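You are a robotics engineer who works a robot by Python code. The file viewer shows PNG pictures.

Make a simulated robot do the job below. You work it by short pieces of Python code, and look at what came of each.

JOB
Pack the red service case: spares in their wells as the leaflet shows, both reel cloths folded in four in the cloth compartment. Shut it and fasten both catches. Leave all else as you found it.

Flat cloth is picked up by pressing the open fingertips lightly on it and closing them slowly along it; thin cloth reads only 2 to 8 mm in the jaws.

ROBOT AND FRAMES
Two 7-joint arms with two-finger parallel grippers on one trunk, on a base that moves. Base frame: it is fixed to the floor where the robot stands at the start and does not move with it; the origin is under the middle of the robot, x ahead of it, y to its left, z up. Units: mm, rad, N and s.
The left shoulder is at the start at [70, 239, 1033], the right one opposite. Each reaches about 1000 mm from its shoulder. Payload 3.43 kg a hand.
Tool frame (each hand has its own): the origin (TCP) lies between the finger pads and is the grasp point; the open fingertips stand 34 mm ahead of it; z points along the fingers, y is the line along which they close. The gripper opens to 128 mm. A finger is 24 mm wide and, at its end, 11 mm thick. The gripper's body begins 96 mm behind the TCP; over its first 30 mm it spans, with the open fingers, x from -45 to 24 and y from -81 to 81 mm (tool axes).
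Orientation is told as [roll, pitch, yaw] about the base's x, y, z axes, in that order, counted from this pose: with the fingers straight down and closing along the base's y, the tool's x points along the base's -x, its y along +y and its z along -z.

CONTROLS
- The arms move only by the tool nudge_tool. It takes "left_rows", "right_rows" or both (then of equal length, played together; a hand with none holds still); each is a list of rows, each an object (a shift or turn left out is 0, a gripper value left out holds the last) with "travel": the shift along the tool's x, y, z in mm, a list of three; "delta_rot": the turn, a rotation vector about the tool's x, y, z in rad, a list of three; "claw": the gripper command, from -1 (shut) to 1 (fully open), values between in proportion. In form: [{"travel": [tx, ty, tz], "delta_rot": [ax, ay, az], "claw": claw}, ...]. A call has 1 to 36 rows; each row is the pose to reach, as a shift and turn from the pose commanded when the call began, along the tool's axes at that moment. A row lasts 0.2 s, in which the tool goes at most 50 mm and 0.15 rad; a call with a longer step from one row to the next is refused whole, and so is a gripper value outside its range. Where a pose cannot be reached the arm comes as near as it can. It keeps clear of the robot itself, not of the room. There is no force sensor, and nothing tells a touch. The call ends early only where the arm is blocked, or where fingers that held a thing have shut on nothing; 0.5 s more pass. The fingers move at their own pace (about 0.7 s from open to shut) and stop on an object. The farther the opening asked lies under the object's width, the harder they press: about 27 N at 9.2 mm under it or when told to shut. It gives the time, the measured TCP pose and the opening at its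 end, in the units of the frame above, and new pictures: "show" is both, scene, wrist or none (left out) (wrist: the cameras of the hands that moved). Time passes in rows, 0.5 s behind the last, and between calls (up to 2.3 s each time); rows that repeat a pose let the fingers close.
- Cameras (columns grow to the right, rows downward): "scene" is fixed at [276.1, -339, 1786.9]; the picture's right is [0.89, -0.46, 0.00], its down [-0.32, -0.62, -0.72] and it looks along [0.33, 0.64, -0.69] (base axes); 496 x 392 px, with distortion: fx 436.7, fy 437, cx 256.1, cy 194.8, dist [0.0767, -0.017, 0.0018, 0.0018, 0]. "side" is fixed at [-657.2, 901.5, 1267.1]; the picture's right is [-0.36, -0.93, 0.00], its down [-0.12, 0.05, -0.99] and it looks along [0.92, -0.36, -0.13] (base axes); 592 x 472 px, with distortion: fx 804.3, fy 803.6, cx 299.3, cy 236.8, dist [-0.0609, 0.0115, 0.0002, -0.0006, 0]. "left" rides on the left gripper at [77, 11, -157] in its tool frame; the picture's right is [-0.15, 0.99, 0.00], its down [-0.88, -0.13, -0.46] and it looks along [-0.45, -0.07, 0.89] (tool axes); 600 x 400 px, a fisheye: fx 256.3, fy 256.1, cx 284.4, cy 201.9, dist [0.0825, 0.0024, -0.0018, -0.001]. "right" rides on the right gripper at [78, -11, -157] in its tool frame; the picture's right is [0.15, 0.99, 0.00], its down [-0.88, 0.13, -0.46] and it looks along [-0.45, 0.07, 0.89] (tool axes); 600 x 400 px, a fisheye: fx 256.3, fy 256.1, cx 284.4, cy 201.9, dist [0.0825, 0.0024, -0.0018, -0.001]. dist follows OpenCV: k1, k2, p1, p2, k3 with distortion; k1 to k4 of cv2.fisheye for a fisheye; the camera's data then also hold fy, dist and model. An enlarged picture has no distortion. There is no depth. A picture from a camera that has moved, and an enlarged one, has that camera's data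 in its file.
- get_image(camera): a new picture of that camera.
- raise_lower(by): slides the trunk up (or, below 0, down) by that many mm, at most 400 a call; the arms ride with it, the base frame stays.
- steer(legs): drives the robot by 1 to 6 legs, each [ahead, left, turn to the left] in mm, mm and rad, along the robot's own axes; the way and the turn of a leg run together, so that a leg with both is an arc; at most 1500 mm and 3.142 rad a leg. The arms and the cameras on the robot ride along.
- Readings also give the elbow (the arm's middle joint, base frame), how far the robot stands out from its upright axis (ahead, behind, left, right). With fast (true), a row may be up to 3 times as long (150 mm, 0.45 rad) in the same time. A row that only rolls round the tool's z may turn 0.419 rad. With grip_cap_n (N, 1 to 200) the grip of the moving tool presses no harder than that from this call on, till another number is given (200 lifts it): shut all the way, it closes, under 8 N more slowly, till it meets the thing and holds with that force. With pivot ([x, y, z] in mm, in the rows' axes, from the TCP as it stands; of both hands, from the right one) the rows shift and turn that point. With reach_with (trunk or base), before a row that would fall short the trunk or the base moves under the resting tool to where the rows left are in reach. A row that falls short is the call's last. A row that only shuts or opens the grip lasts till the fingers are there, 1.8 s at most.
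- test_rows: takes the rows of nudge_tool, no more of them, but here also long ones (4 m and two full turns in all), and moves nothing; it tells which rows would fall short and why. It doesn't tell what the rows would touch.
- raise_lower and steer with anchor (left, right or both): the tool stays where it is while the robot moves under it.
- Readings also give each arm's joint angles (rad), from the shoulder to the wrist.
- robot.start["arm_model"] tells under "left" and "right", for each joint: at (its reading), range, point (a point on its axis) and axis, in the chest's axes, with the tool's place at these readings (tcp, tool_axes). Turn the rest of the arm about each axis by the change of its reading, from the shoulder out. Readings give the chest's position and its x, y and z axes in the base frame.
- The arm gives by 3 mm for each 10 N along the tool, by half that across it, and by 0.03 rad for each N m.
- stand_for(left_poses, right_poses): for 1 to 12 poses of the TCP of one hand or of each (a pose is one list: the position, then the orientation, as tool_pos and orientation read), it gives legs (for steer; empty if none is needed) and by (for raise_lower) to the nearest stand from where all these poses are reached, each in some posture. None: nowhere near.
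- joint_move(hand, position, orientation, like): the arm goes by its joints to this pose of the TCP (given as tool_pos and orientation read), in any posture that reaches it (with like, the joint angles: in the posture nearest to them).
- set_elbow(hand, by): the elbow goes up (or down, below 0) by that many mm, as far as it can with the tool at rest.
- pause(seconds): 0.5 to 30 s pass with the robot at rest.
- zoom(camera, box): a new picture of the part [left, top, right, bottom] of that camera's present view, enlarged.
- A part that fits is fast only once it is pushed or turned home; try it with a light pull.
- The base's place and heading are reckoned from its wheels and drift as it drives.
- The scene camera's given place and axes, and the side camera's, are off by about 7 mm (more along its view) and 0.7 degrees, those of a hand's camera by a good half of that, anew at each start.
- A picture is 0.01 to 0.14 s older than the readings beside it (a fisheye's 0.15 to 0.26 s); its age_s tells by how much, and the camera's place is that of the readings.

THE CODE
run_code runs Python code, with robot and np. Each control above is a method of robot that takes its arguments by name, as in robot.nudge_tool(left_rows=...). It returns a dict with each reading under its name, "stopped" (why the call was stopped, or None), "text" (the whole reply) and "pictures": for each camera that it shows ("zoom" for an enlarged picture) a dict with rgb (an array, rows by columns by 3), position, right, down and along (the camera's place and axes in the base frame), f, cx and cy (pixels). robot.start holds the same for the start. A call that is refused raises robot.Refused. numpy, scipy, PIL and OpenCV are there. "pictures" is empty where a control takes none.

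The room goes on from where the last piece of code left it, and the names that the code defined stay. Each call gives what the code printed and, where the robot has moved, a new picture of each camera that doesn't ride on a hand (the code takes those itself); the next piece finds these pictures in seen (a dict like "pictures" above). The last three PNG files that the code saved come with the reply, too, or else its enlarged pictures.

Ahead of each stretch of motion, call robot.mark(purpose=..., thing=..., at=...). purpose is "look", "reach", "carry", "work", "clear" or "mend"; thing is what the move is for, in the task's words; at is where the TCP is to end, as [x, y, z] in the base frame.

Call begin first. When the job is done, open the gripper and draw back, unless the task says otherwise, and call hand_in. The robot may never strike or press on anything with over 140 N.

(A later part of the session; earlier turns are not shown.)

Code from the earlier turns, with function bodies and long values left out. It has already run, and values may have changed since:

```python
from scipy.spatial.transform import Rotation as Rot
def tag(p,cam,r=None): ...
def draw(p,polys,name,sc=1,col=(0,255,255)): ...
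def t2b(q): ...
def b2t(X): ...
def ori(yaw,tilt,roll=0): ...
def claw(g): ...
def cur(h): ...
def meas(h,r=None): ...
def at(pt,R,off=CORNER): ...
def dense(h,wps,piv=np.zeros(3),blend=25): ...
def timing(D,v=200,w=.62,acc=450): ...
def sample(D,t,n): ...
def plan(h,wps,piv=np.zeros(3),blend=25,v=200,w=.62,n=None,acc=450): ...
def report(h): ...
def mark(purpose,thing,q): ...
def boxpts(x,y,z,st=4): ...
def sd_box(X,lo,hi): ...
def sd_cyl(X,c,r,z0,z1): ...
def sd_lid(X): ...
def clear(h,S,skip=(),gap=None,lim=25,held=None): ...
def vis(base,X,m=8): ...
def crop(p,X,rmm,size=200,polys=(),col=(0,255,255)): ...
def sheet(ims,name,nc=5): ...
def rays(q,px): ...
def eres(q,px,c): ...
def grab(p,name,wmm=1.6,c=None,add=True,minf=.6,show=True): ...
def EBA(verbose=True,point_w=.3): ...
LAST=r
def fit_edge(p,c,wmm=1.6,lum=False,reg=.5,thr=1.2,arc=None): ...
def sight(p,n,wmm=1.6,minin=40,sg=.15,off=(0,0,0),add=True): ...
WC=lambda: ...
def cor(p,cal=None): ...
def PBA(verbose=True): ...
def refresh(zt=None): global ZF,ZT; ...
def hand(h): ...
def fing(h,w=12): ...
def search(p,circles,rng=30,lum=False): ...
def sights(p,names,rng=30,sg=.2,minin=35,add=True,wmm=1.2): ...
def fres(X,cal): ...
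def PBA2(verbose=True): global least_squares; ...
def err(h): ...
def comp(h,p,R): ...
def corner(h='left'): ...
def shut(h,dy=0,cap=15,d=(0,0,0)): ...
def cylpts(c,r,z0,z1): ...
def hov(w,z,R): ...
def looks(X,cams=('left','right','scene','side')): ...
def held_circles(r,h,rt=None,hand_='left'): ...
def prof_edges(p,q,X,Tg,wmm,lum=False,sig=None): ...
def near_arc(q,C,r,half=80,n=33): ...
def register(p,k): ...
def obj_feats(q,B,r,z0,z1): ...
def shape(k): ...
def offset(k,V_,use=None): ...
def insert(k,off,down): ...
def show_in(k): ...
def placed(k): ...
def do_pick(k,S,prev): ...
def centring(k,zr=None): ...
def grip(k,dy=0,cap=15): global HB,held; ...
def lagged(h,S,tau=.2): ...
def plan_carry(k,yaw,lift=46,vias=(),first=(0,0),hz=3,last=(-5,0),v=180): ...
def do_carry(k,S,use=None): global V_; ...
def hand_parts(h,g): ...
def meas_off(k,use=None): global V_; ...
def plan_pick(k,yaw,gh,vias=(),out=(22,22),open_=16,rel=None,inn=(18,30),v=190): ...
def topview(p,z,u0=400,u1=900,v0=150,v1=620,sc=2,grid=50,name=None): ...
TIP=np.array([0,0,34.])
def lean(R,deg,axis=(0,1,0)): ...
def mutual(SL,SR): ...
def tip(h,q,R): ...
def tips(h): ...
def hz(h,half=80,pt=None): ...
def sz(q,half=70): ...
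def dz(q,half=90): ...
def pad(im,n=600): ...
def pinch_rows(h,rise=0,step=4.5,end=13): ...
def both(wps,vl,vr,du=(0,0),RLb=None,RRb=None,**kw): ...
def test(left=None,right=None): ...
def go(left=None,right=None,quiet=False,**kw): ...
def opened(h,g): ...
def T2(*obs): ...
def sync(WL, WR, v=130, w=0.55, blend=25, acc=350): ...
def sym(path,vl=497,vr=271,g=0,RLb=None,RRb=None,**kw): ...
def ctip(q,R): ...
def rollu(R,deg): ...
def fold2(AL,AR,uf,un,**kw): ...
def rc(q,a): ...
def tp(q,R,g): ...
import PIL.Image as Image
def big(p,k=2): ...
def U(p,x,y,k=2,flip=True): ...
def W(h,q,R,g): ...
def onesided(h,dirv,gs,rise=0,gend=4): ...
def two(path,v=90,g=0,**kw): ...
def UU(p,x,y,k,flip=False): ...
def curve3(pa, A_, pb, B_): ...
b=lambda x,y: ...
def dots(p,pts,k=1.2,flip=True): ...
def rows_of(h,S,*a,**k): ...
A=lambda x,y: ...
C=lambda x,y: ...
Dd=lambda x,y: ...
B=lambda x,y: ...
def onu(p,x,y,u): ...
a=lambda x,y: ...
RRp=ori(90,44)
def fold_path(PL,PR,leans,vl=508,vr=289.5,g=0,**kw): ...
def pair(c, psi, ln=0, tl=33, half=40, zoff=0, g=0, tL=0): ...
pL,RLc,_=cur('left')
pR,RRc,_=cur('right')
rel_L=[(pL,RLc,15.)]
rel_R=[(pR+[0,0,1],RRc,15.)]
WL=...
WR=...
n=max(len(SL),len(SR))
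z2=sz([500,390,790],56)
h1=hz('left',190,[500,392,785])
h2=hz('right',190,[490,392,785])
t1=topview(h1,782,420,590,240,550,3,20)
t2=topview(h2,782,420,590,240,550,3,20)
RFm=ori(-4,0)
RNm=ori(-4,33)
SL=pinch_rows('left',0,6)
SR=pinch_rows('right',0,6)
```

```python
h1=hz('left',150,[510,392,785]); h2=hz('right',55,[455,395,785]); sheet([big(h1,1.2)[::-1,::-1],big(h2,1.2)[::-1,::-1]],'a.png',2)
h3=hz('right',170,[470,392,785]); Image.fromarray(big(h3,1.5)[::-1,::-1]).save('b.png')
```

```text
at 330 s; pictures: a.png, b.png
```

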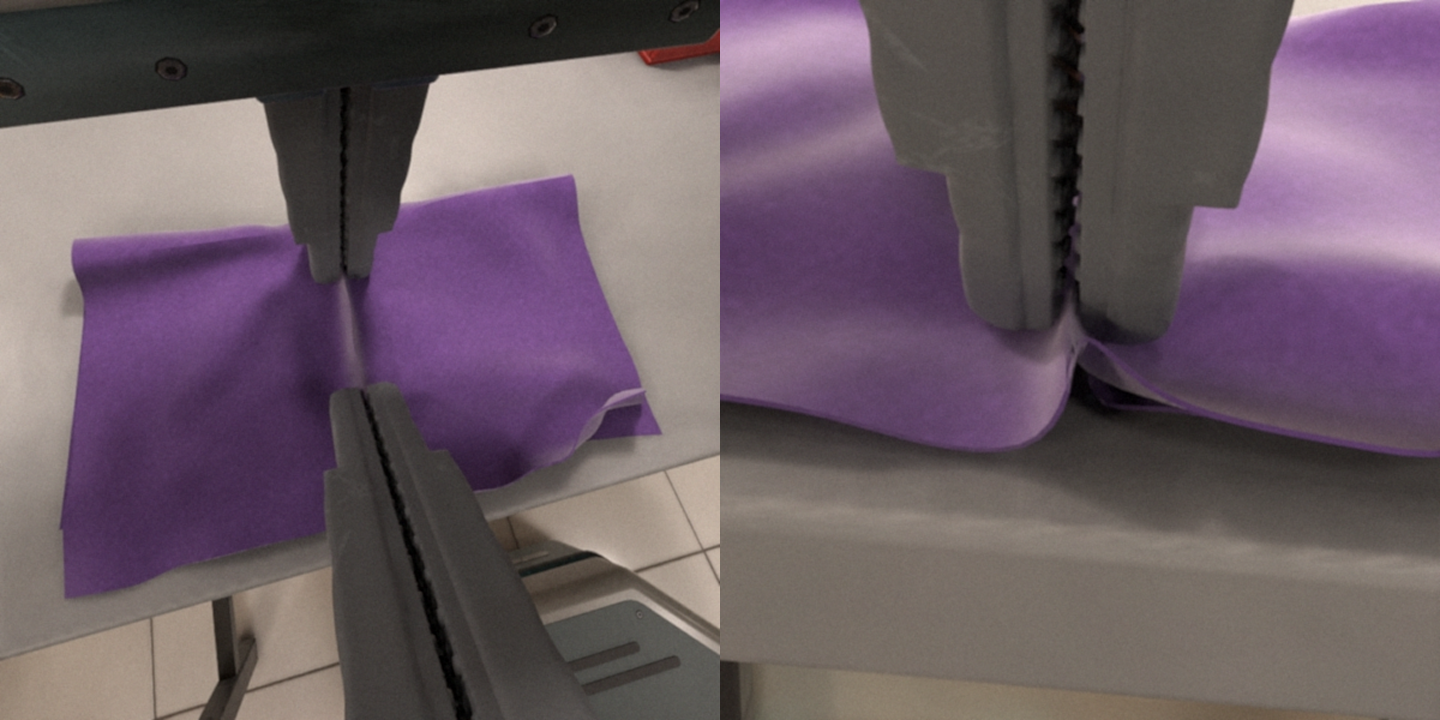

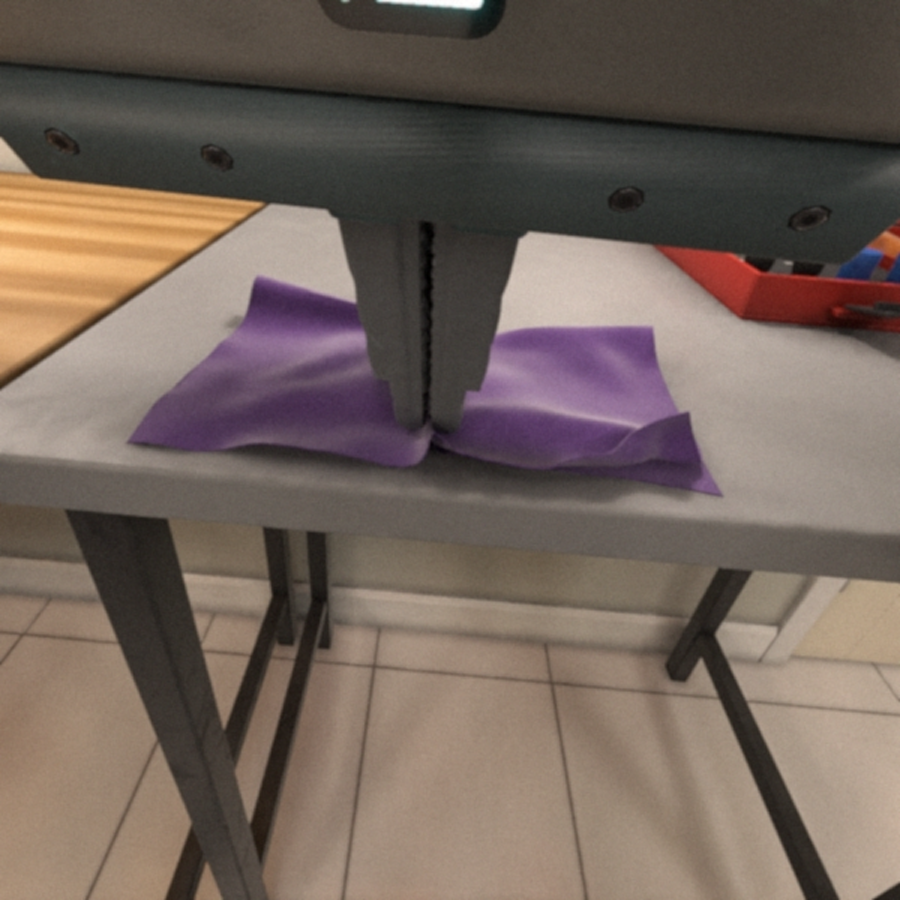

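```python
def pair(c,psi,ln=0,tl=33,half=38.0,g=0,tL=0):
    a=np.array([np.cos(np.radians(psi)),np.sin(np.radians(psi)),0]); c=np.array(c,float)
    R_l=lean(ori(psi,tL),ln,a); R_r=lean(ori(psi,tl),ln,a)
    return (c+a*half,R_l,g),(ctip(c-a*half+[0,0,.4],R_r),R_r,g)
def pairs(P,**kw): return sync([p[0] for p in P],[p[1] for p in P],**kw)
SL,SR=pairs([pair([500,393,840],-4.3),pair([502,388,925],-2)],v=[80,100],blend=20,acc=250); test(SL,SR)
mark('work','purple reel cloth',SL[-1][0]); r=go(SL,SR)
```

```text
span [67, 67, 67, 67, 67, 67, 67, 67, 67, 67]
10 rows; near: []
10 rows; near: []
hands apart (22.5, 'cam', 'body', 8)
every row is in reach
left tcp [541.  386.5 959.2] err [-0.4 -0.2  1.2] rot err mrad [ 2.3  6.9 -5.8] gap 1.8 elbow [ 370.1  676.2 1172. ] q [2.009, 0.686, -1.716, 1.836, 1.934, -1.62, 1.101]
right tcp [455.  389.6 960.1] err [-0.4  0.3  2.1] rot err mrad [ 1.8  1.9 -4.7] gap 1.8 elbow [ 422.5   70.3 1195. ] q [1.988, -0.206, -1.541, 1.784, 1.435, -1.677, 2.011]
at 333 s; pictures: scene, side
```

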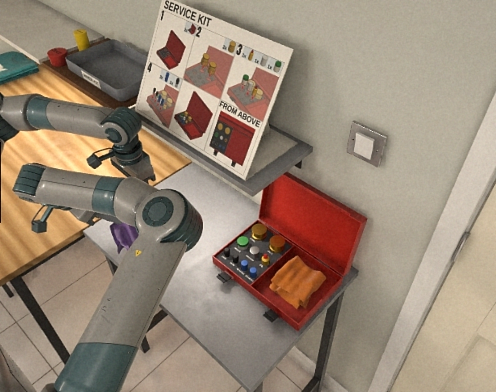

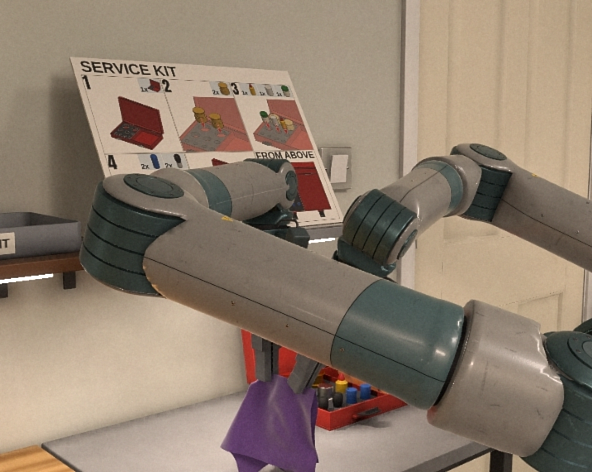

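```python
h1=hz('left',90,[505,388,860]); h2=hz('right',120,[465,388,860]); sheet([big(h1,1.2)[::-1,::-1],big(h2,1.2)[::-1,::-1]],'a.png',2)
z3=dz([500,388,865],70); Image.fromarray(big(z3,1.6)).save('c.png'); z2=sz([500,388,860],45); Image.fromarray(big(z2,1.6)).save('b.png')
```

```text
at 333 s; pictures: a.png, c.png, b.png
```

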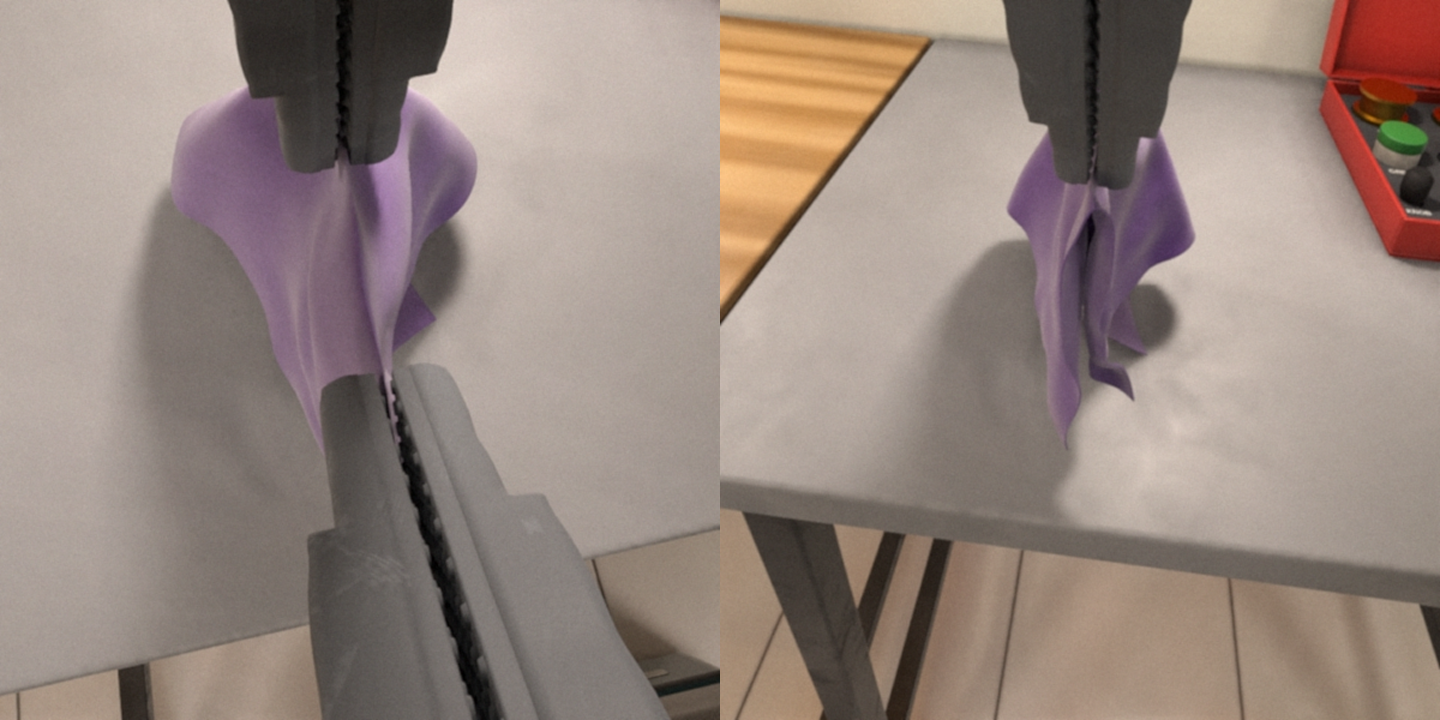

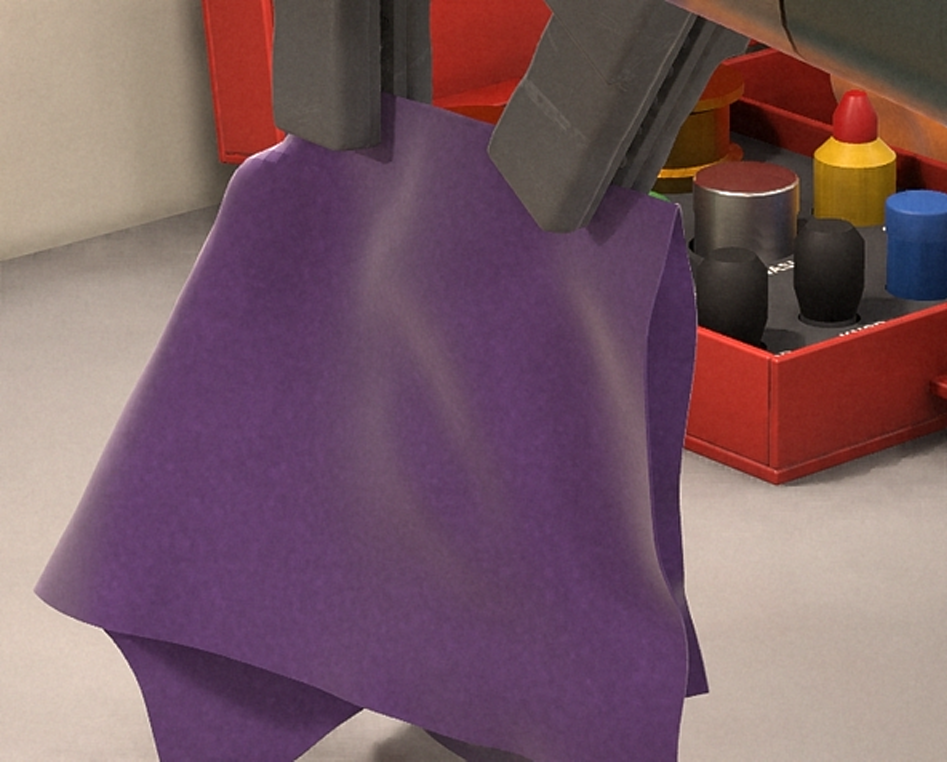

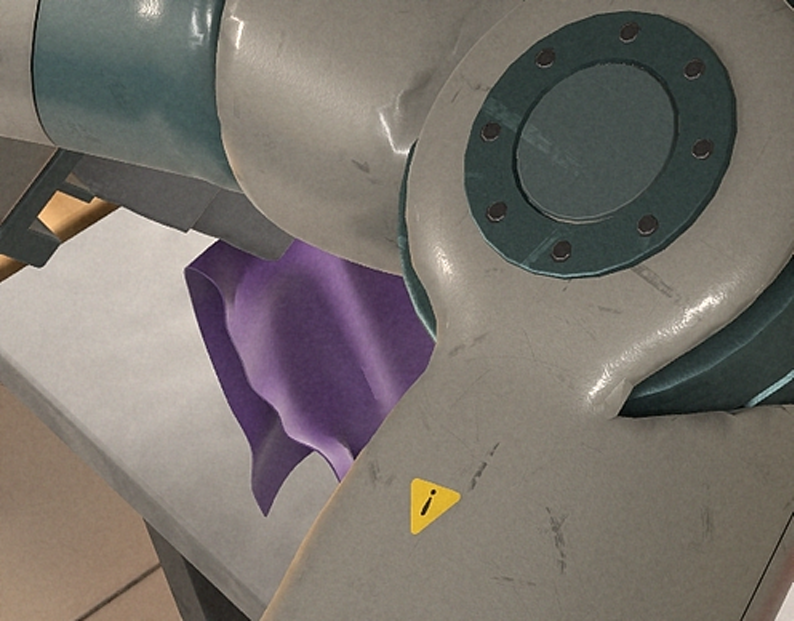

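```python
pR,RRc,_=cur('right'); pL,RLc,_=cur('left')
WL=[W('left',[535,387,965],ori(-8,3),0),W('left',[515,390,995],ori(-45,22),0),W('left',[500,395,1003],ori(-90,50),0)]
WR=[W('right',[445,385,950],ori(0,36),28),W('right',[425,300,965],ori(30,52),50),W('right',[460,225,940],ori(68,68),75),W('right',[500,225,915],ori(90,76),85)]
SR=plan('right',WR,piv=TIP,v=150,w=.66,blend=[12,40,30]); SL=plan('left',WL,piv=TIP,v=150,w=.66,blend=[15,20],n=len(SR))
SR=[(pR,RRc,24.)]*2+SR; SL=[(pL,RLc,0.)]*2+SL
clear('left',SL); clear('right',SR); mutual(SL,SR); test(SL,SR)
mark('mend','purple reel cloth',SL[-1][0]); r=go(SL,SR)
```

```text
18 rows; near: []
18 rows; near: []
hands apart (22.5, 'cam', 'body', 0)
right hand would fall short: row 10, 11, 12, 13, 14, 15, 16, 17, 18 (row 10: joint 4 at its end (1 is at the shoulder); short by 16.0 mm and 0.105 rad; another posture of the arm reaches the last pose; with reach_with the robot looks for a place from which the rows are in reach)
Traceback (most recent call last):
  File "code211", line 6, in <module>
    clear('left',SL); clear('right',SR); mutual(SL,SR); test(SL,SR)
                                                        ~~~~^^^^^^^
  File "code83", line 9, in test
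    if 'every row is in reach' not in r['text']: raise RuntimeError('out of reach, not moving')
                                                 ^^^^^^^^^^^^^^^^^^^^^^^^^^^^^^^^^^^^^^^^^^^^^^
RuntimeError: out of reach, not moving
at 333 s; pictures: scene, side
```

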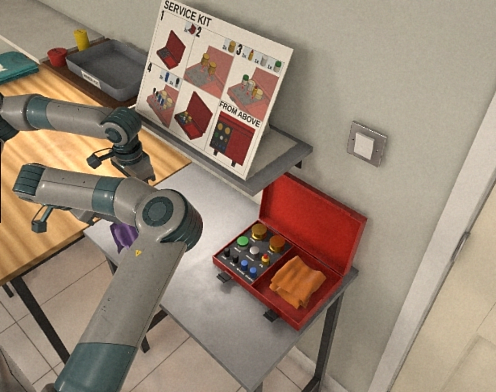

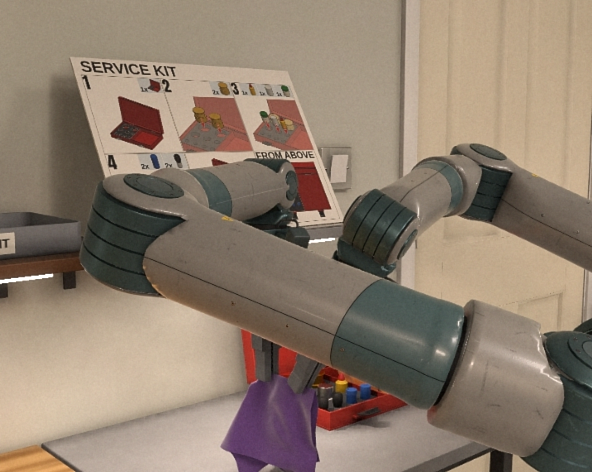

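```python
h1=hz('left',130,[500,380,920]); h2=hz('right',90,[500,340,915]); sheet([big(h1,1.2)[::-1,::-1],big(h2,1.2)[::-1,::-1]],'a.png',2)
z3=dz([500,370,915],75); Image.fromarray(big(z3,1.6)).save('c.png'); z2=sz([500,360,920],48); Image.fromarray(big(z2,1.8)).save('b.png')
```

```text
at 333 s; pictures: a.png, c.png, b.png
```

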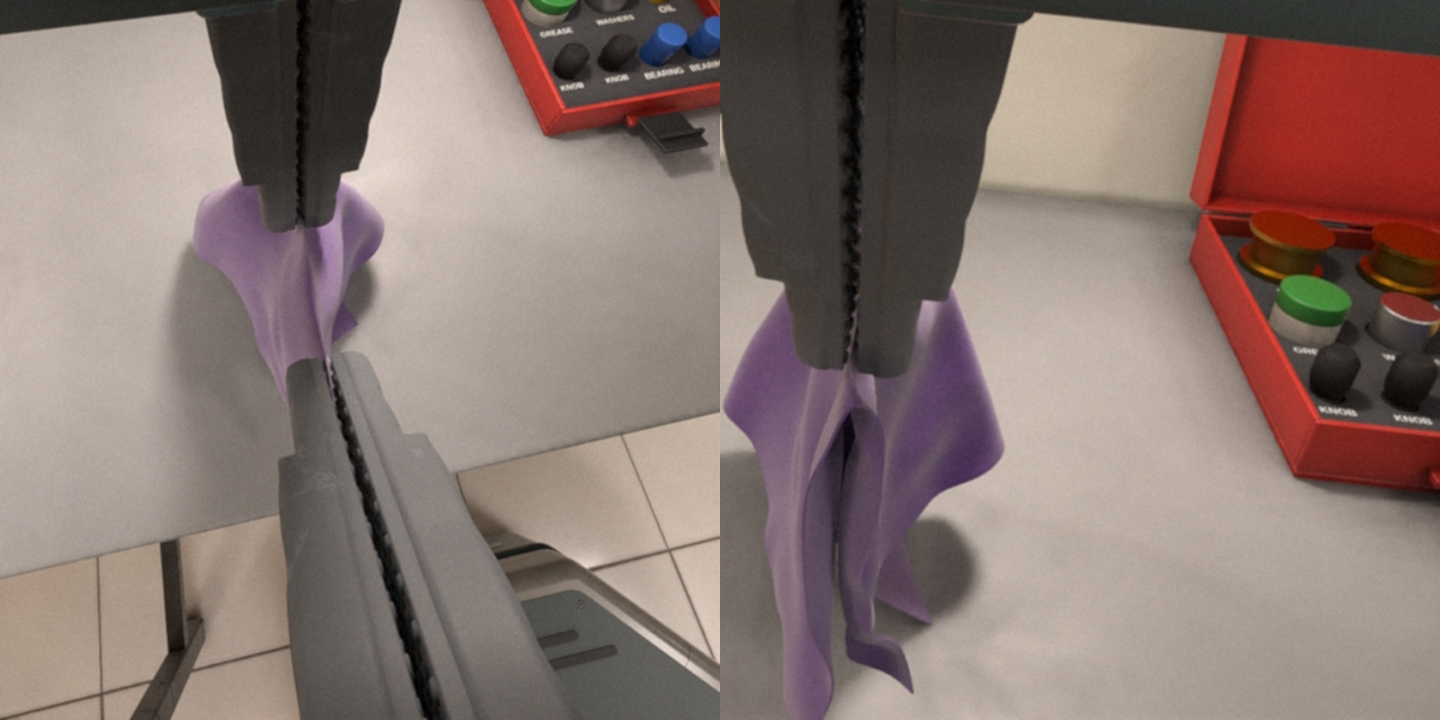

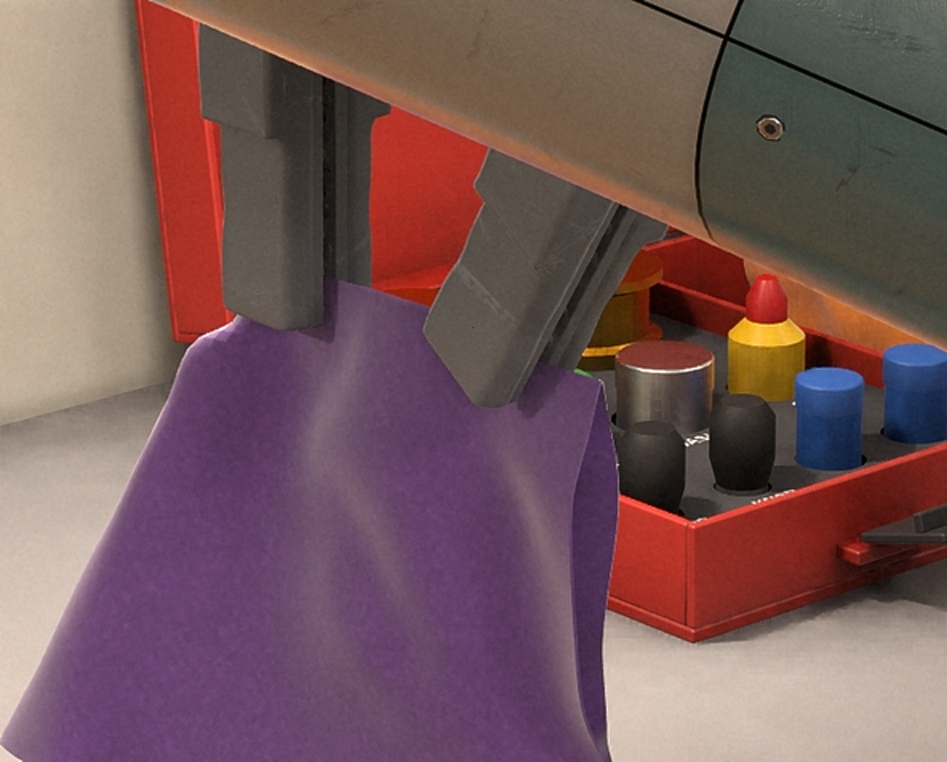

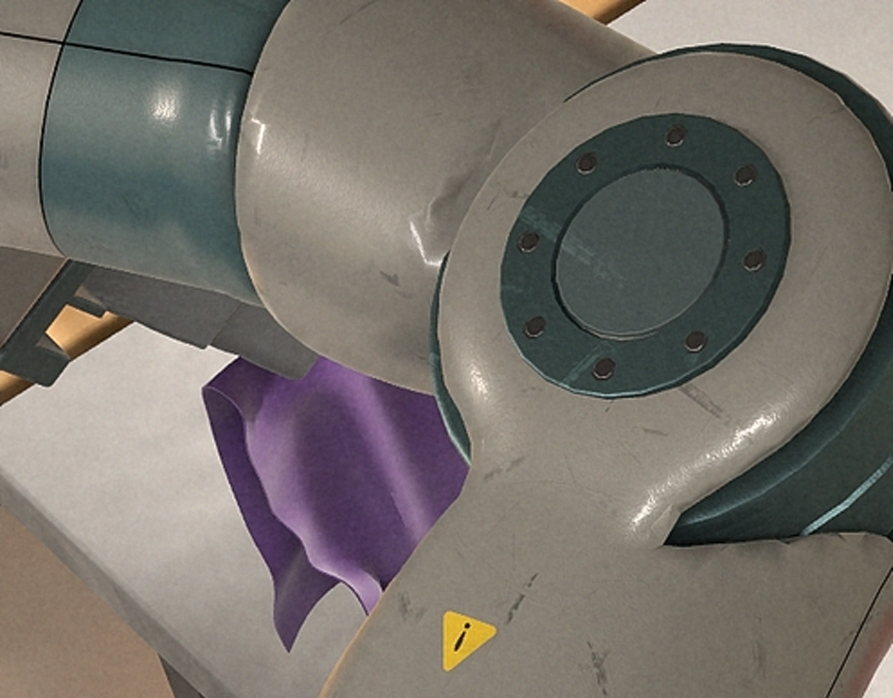

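```python
WR=[W('right',[447,386,950],ori(0,35),28),W('right',[445,305,965],ori(40,38),50),W('right',[485,232,945],ori(76,58),75),W('right',[500,225,915],ori(90,76),85)]
SR=plan('right',WR,piv=TIP,v=150,w=.66,blend=[12,40,30]); SL=plan('left',WL,piv=TIP,v=150,w=.66,blend=[15,20],n=len(SR))
SR=[(pR,RRc,24.)]*2+SR; SL=[(pL,RLc,0.)]*2+SL
clear('left',SL); clear('right',SR); mutual(SL,SR); test(SL,SR)
mark('mend','purple reel cloth',SL[-1][0]); r=go(SL,SR)
```

```text
19 rows; near: []
19 rows; near: []
hands apart (22.5, 'cam', 'body', 0)
every row is in reach
left tcp [ 500.4  421.4 1025.4] err [-1.   0.3  1.5] rot err mrad [-3.3  1.3  3.6] gap 1.8 elbow [ 256.8  806.6 1056. ] q [1.667, 1.138, -1.264, 1.902, 2.33, -1.267, -0.744]
right tcp [499.8 191.1 923.4] err [-0.8 -0.5  2.1] rot err mrad [-0.4 -1.7 -2.3] gap 84.2 elbow [ 344.5 -334.1  919. ] q [1.189, 0.799, -1.192, 2.072, 2.077, -0.583, -0.705]
at 338 s; pictures: scene, side
```

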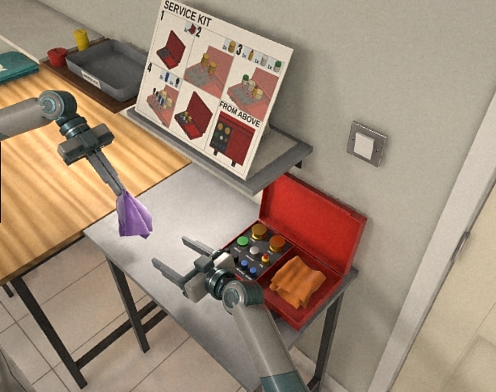

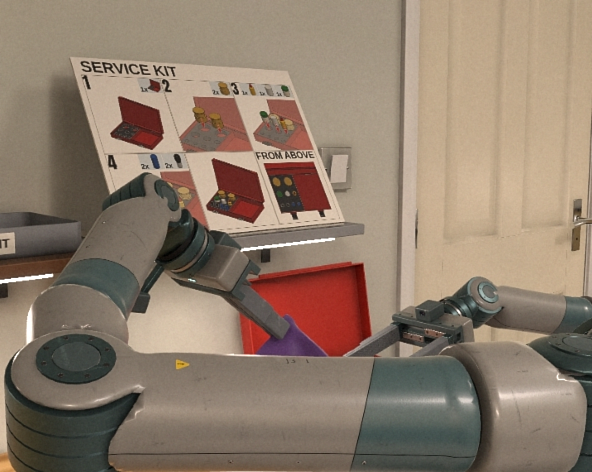

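```python
h1=hz('left',130,[500,380,920]); h2=hz('right',90,[500,350,915]); sheet([big(h1,1.2)[::-1,::-1],big(h2,1.2)[::-1,::-1]],'a.png',2)
z3=dz([500,370,990],45); Image.fromarray(big(z3,1.4)).save('c.png'); z2=sz([500,370,920],38); Image.fromarray(big(z2,2)).save('b.png')
```

```text
at 338 s; pictures: a.png, c.png, b.png
```

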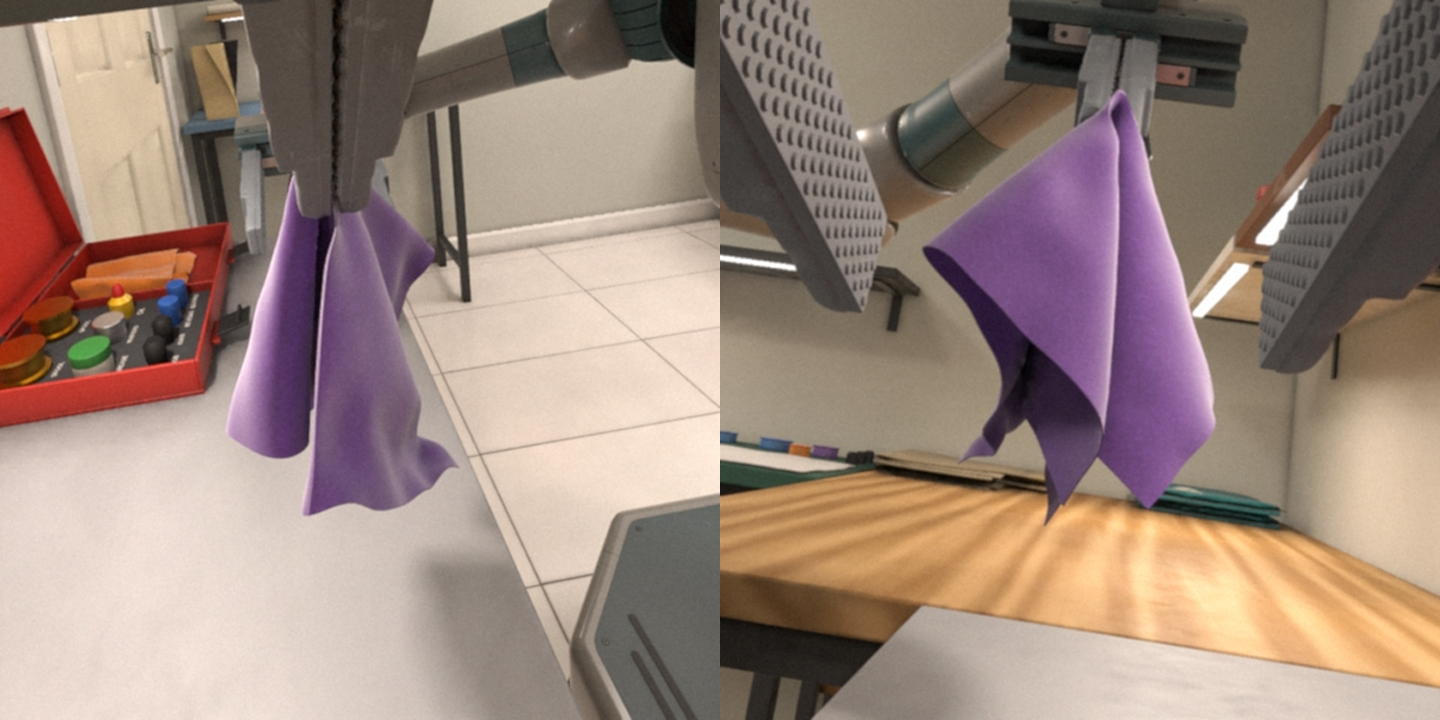

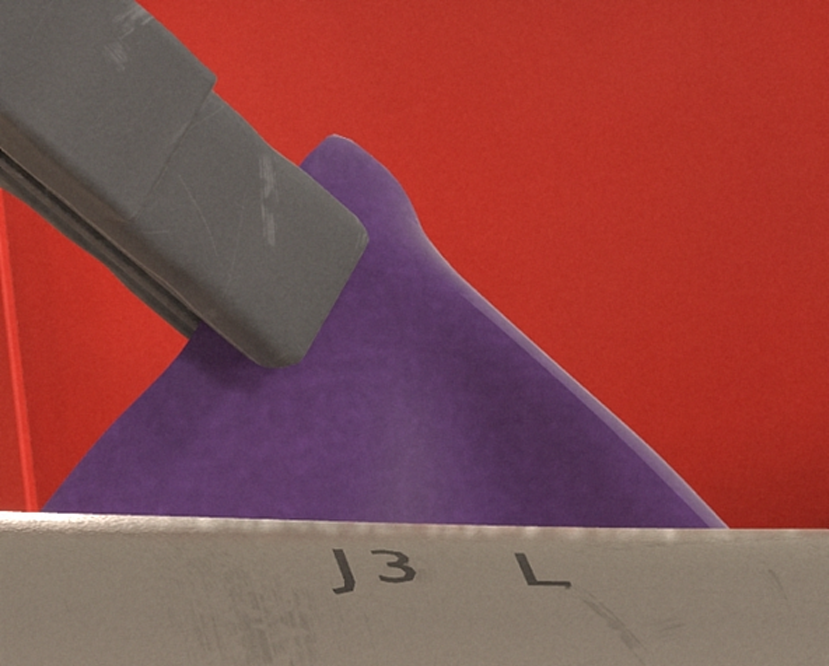

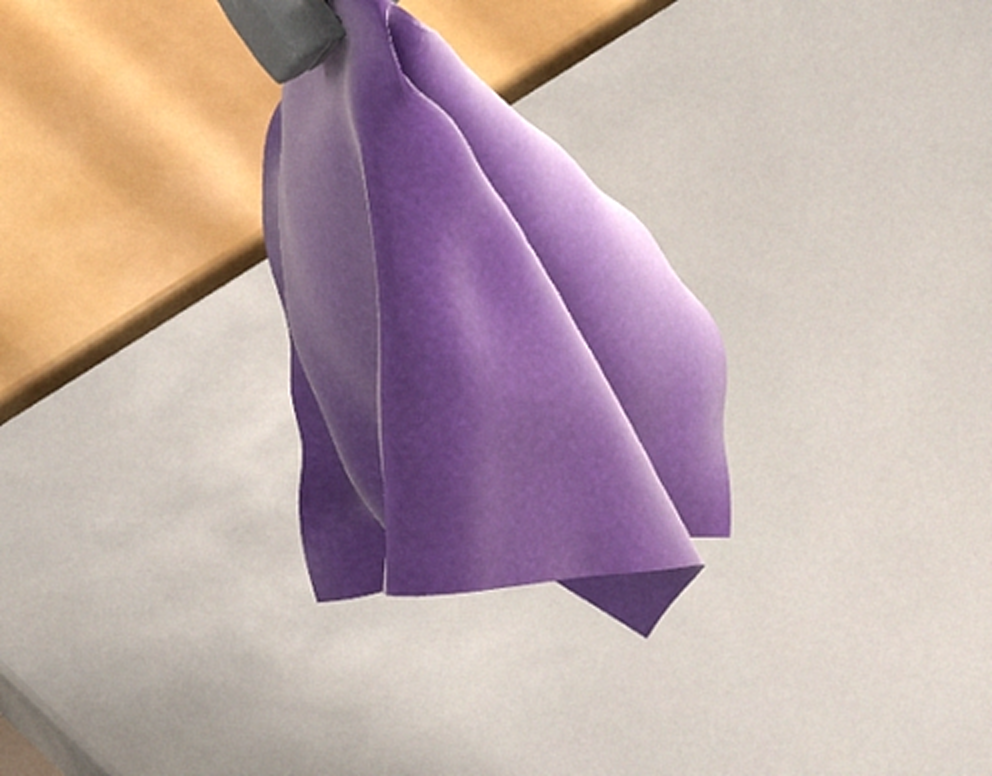

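```python
A=lambda x,y:U(h1,x,y,1.2,True); B=lambda x,y:U(h2,x-720,y,1.2,True); C=lambda x,y:U(z2,x,y,2,False)
print('spine A',T2(B(924,249),C(703,566),A(434,256)))
print('c2 inner near',T2(B(1046,524),C(646,637)))
print('c3 inner far',T2(B(1149,507),C(730,537)))
print('c1',T2(B(960,462),C(387,592),A(458,468)),T2(B(960,462),C(317,601),A(458,468)))
print('spine B',T2(B(1214,425),C(722,345)),T2(B(1214,425),A(228,432)))
print('apex',T2(B(1120,92),U(z3,335,135,1.4,False)))
for o in curve3(B,[(1150,200),(1180,290),(1205,370),(1214,420),(1195,455),(1170,485)],C,np.array([(440,40),(510,105),(600,190),(640,220),(690,290),(720,335),(726,400),(722,450),(730,537)],float)): print(o)
h3=hz('right',45,[520,390,900]); Image.fromarray(big(h3,1.5)[::-1,::-1]).save('a.png')
h4=hz('left',70,[510,410,900]); Image.fromarray(big(h4,1.5)[::-1,::-1]).save('b.png')
```

```text
spine A (array([461.6, 293.5, 929.7]), [8.4, 32.3, 25.4])
c2 inner near (array([502.2, 344.6, 854.4]), [3.3, 3.3])
c3 inner far (array([532.2, 348.4, 863. ]), [0.3, 0.3])
c1 (array([463.8, 389.8, 865.5]), [2.3, 7.9, 6.2]) (array([459.9, 395.6, 866.4]), [1.1, 0.4, 0.9])
spine B (array([552.8, 369. , 893.1]), [1.0, 1.0]) (array([556. , 382.6, 894. ]), [0.4, 0.4])
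apex (array([ 503.6,  383.2, 1022.1]), [0.6, 0.6])
([518.8, 308.3, 958.4], 0.0, [722.0, 362.0])
([539.0, 406.4, 946.9], 0.0, [521.0, 116.0])
([552.1, 400.7, 915.2], 0.0, [615.0, 201.0])
([560.6, 422.9, 896.9], 0.0, [600.0, 190.0])
([547.8, 365.5, 882.0], 0.0, [726.0, 397.0])
([539.7, 358.8, 870.8], 0.1, [724.0, 468.0])
at 338 s; pictures: a.png, b.png
```

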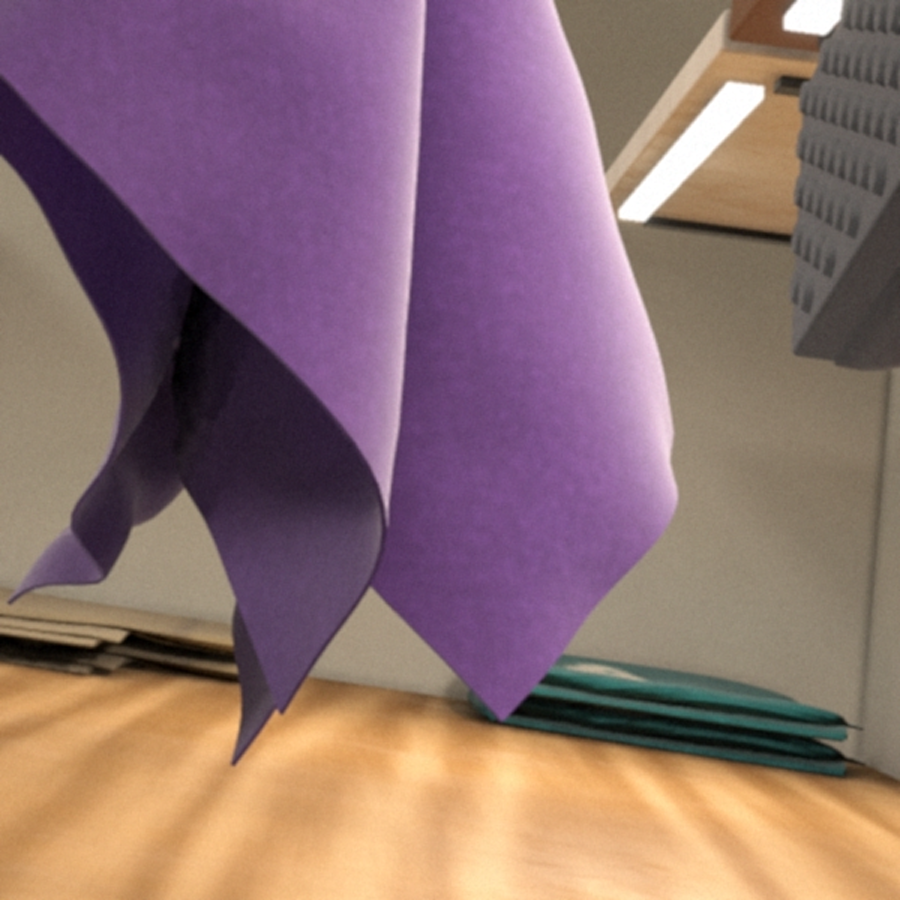

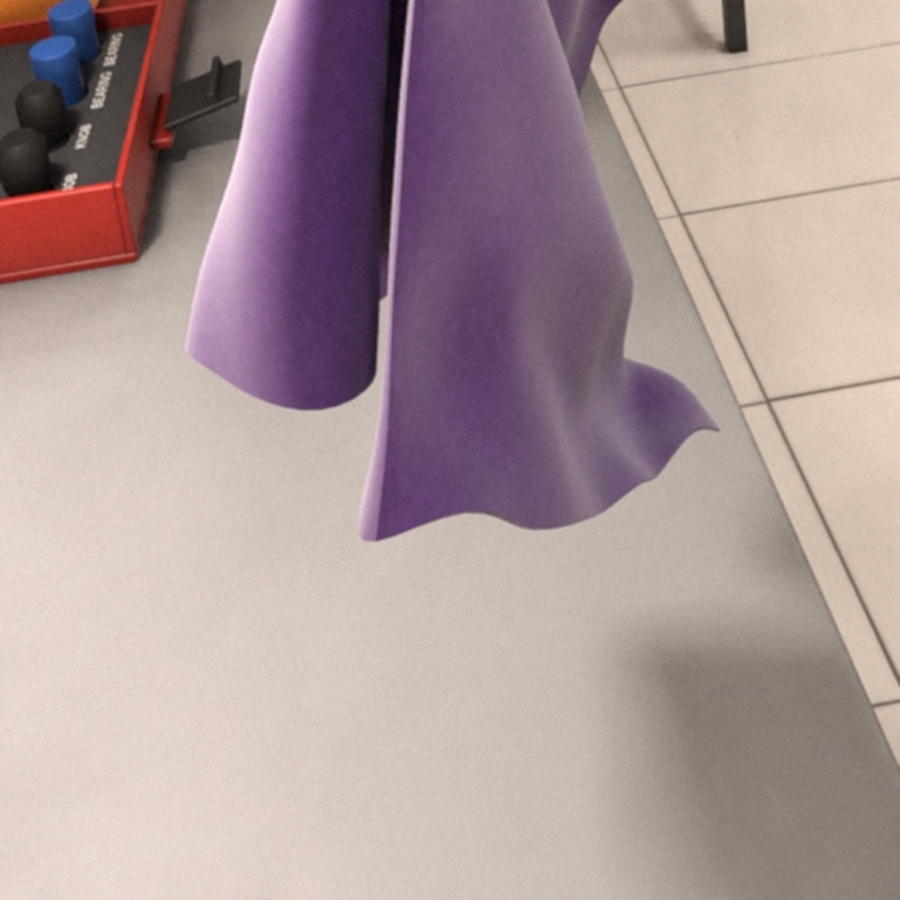

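```python
H3=lambda x,y:U(h3,x,y,1.5,True)
z5=sz([505,345,875],16); Image.fromarray(big(z5,2)).save('b.png')
print('spine A',T2(B(924,249),C(387,592),A(434,256)))
c2p=T2(H3(283,712),C(646,637)); print('c2',c2p)
print('ridge end',T2(H3(385,530),C(703,566)))
print('c3',T2(H3(502,720),C(730,537)))
for o in curve3(C,[(620,622),(590,603),(558,582)],H3,np.array([(283,712),(240,605),(210,530),(185,487)],float)): print('E1',o)
for o in curve3(C,[(665,612),(685,588)],H3,np.array([(283,712),(330,645),(375,580),(385,530)],float)): print('E2',o)
for o in curve3(C,[(715,537),(695,537)],H3,np.array([(502,720),(440,655),(375,588)],float)): print('c3 edge',o)
```

```text
spine A (array([445.9, 327.7, 935.5]), [0.7, 0.5, 0.9])
c2 (array([503.7, 341.4, 860.1]), [0.2, 0.2])
ridge end (array([513.7, 328.5, 884.4]), [0.2, 0.2])
c3 (array([531.9, 348.6, 862.8]), [0.0, 0.0])
E1 ([499.3, 342.6, 867.7], 0.0, [256.0, 645.0])
E1 ([496.9, 348.8, 871.0], 0.0, [244.0, 614.0])
E1 ([494.5, 355.7, 874.4], 0.0, [231.0, 583.0])
E2 ([507.6, 338.2, 867.1], 0.1, [318.0, 662.0])
E2 ([511.5, 334.2, 874.8], 0.0, [358.0, 604.0])
c3 edge ([528.6, 348.8, 865.3], 0.0, [479.0, 696.0])
c3 edge ([524.2, 349.2, 868.7], 0.0, [448.0, 663.0])
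at 338 s; pictures: b.png
```

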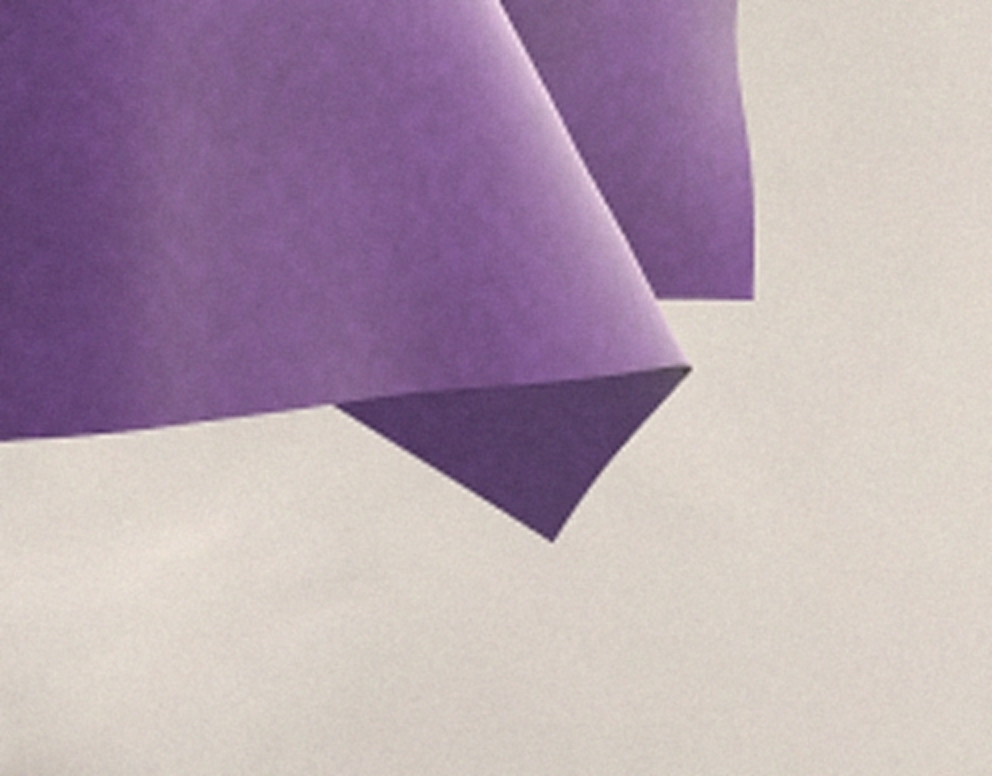

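```python
tL0=tips('left')[0]; tL1=np.array([485,400,1118.]); Rz=Rot.from_rotvec([0,0,np.radians(-22)]).as_matrix()
mv=lambda q:tL1+Rz@(np.array(q)-tL0)
c2=mv([503.7,341.4,860.1]); a2=Rz@np.array([-.62,.78,0]); n2=Rz@np.array([.78,.62,0]); RG2=ori(106,105)
q2=c2+14*a2-2.5*n2+[0,0,10.4]; print(c2,q2)
SL=plan('left',[W('left',tL1,ori(-112,50),0)],piv=TIP,v=90,acc=200)
SR=plan('right',[W('right',q2-55*RG2[:,2],RG2,16)],piv=TIP,v=90,acc=200,n=len(SL))
clear('left',SL,lim=50); clear('right',SR+[W('right',q2,RG2,16)],lim=50); mutual(SL,SR); test(SL,SR+[W('right',q2,RG2,16)])
mark('mend','purple reel cloth',SR[-1][0]); r=go(SL,SR)
```

```text
[467.8 348.9 974.5] [461.5 361.5 984.9]
9 rows; near: [(35.3, 'body', 'leaflet', 8), (37.9, 'cam', 'shelf2', 8), (45.8, 'body', 'shelf2', 2)]
10 rows; near: [(39.0, 'cam', 'table', 8)]
hands apart (156.1, 'finger', 'finger', 6)
every row is in reach
STOPPED time_s: 340.3
left_tool_pos: [308.8, 578.1, 1124.4]
left_orientation: [-0.002, -0.878, -1.527]
left_finger_gap: 1.8
left_joint angles: [1.787, 0.944, -1.19, 1.593, 2.524, -1.651, -0.913]
left_elbow: [20.0, 825.0, 1098.0]
right_tool_pos: [359.1, 426.9, 957.6]
right_orientation: [3.107, -1.377, -0.921]
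right_finger_gap: 15.1
right_joint angles: [0.883, 0.471, -0.899, 1.861, 2.433, -0.752, -1.157]
right_elbow: [418.0, -71.0, 793.0]
left joints allow a turn about the tool's z of: [2.443, -4.189]
right joints allow a turn about the tool's z of: [4.538, -2.269]
trunk travel left (down, up): [-507.0, 433.0]
robot x, y, heading: [-89.2, 176.7, 0.366]
stands out: [640.0, 300.0, 650.0, 490.0]
chest position: [-87.9, 175.6, 1026.1]
chest axes: [[0.9334, 0.3589, -0.003], [-0.3589, 0.9334, -0.001], [0.0025, 0.002, 1.0]]
stopped in row 9 (right hand): the arm was blocked; the commanded pose is now the measured one
left tcp [ 495.5  424.2 1124.4] err [0. 0. 0.] rot err mrad [0. 0. 0.] gap 1.8 elbow [ 316.8  759.4 1098. ] q [1.787, 0.944, -1.19, 1.593, 2.524, -1.651, -0.913]
right tcp [487.1 265.  957.6] err [0. 0. 0.] rot err mrad [0. 0. 0.] gap 15.1 elbow [ 360.2 -220.   793. ] q [0.883, 0.471, -0.899, 1.861, 2.433, -0.752, -1.157]
at 341 s; pictures: scene, side
```

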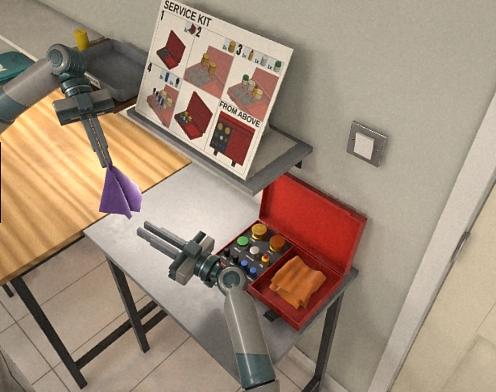

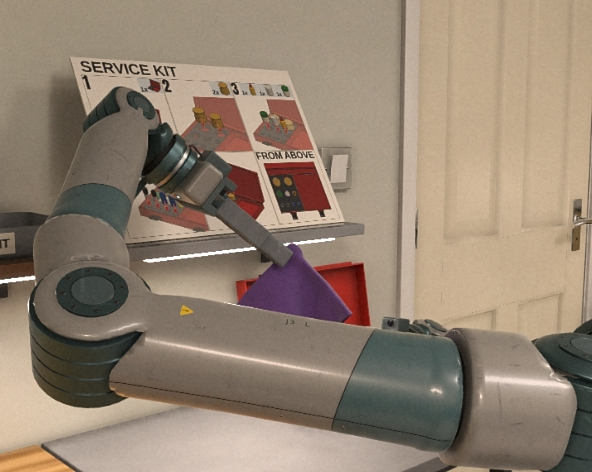

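```python
h2=hz('right',45,c2+[0,0,12]); z5=sz(c2+[0,0,10],16)
pts=[q2+RG2@[sx*11,sy*8,0] for sx in(1,-1) for sy in(1,-1)]+[c2]
Image.fromarray(dots(h2,pts,1.5)).save('a.png'); Image.fromarray(dots(z5,pts,2,False)).save('b.png')
```

```text
at 341 s; pictures: a.png, b.png
```

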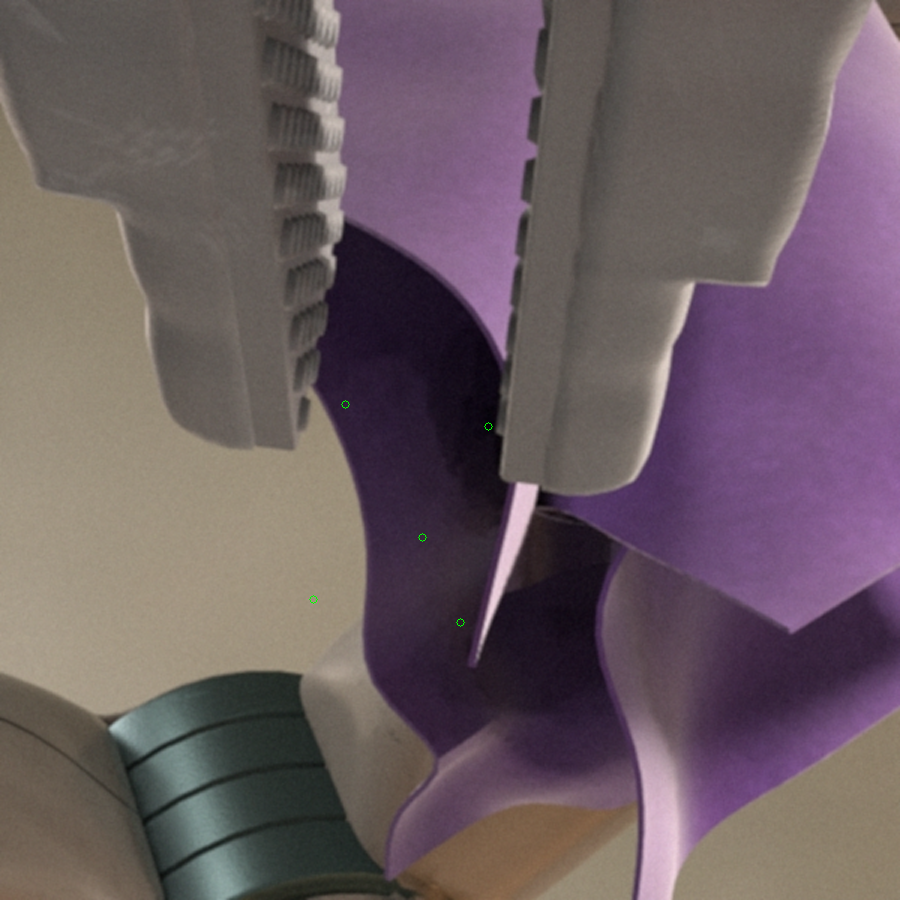

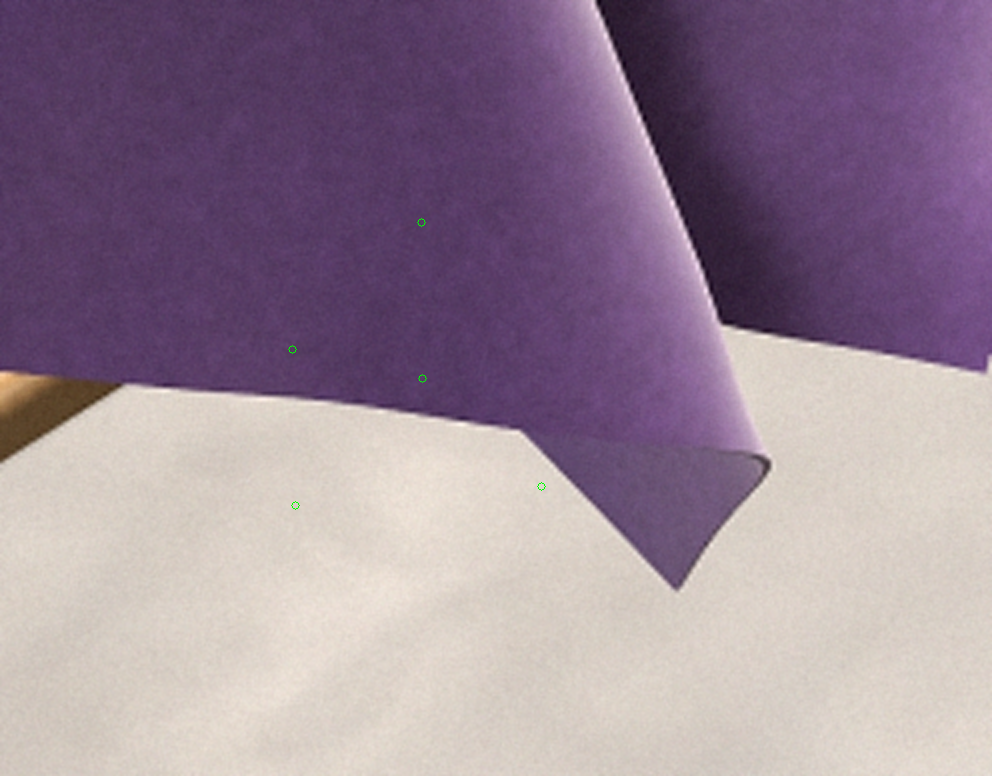

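```python
z6=sz([700,40,800],58); Image.fromarray(big(z6,1.8)).save('a.png')
im=draw if False else None
pts=[[612,-117,810.3],[612,195.5,810.3],[800,-117,810.3],[800,195.5,810.3]]
Image.fromarray(dots(z6,pts,1.8,False)).save('a.png')
s=robot.get_image(camera='scene')['pictures']['scene']; s=tag(s,'scene',LAST) if False else s
z7=sz([440,-110,780],40); Image.fromarray(dots(z7,[[428,-124,777.6]],1.5,False)).save('b.png')
print(LAST['right_elbow'],b2t(np.array(LAST['right_elbow'])))
```

```text
[418.0, -71.0, 793.0] [ 360.2 -220.   793. ]
at 341 s; pictures: a.png, b.png
```

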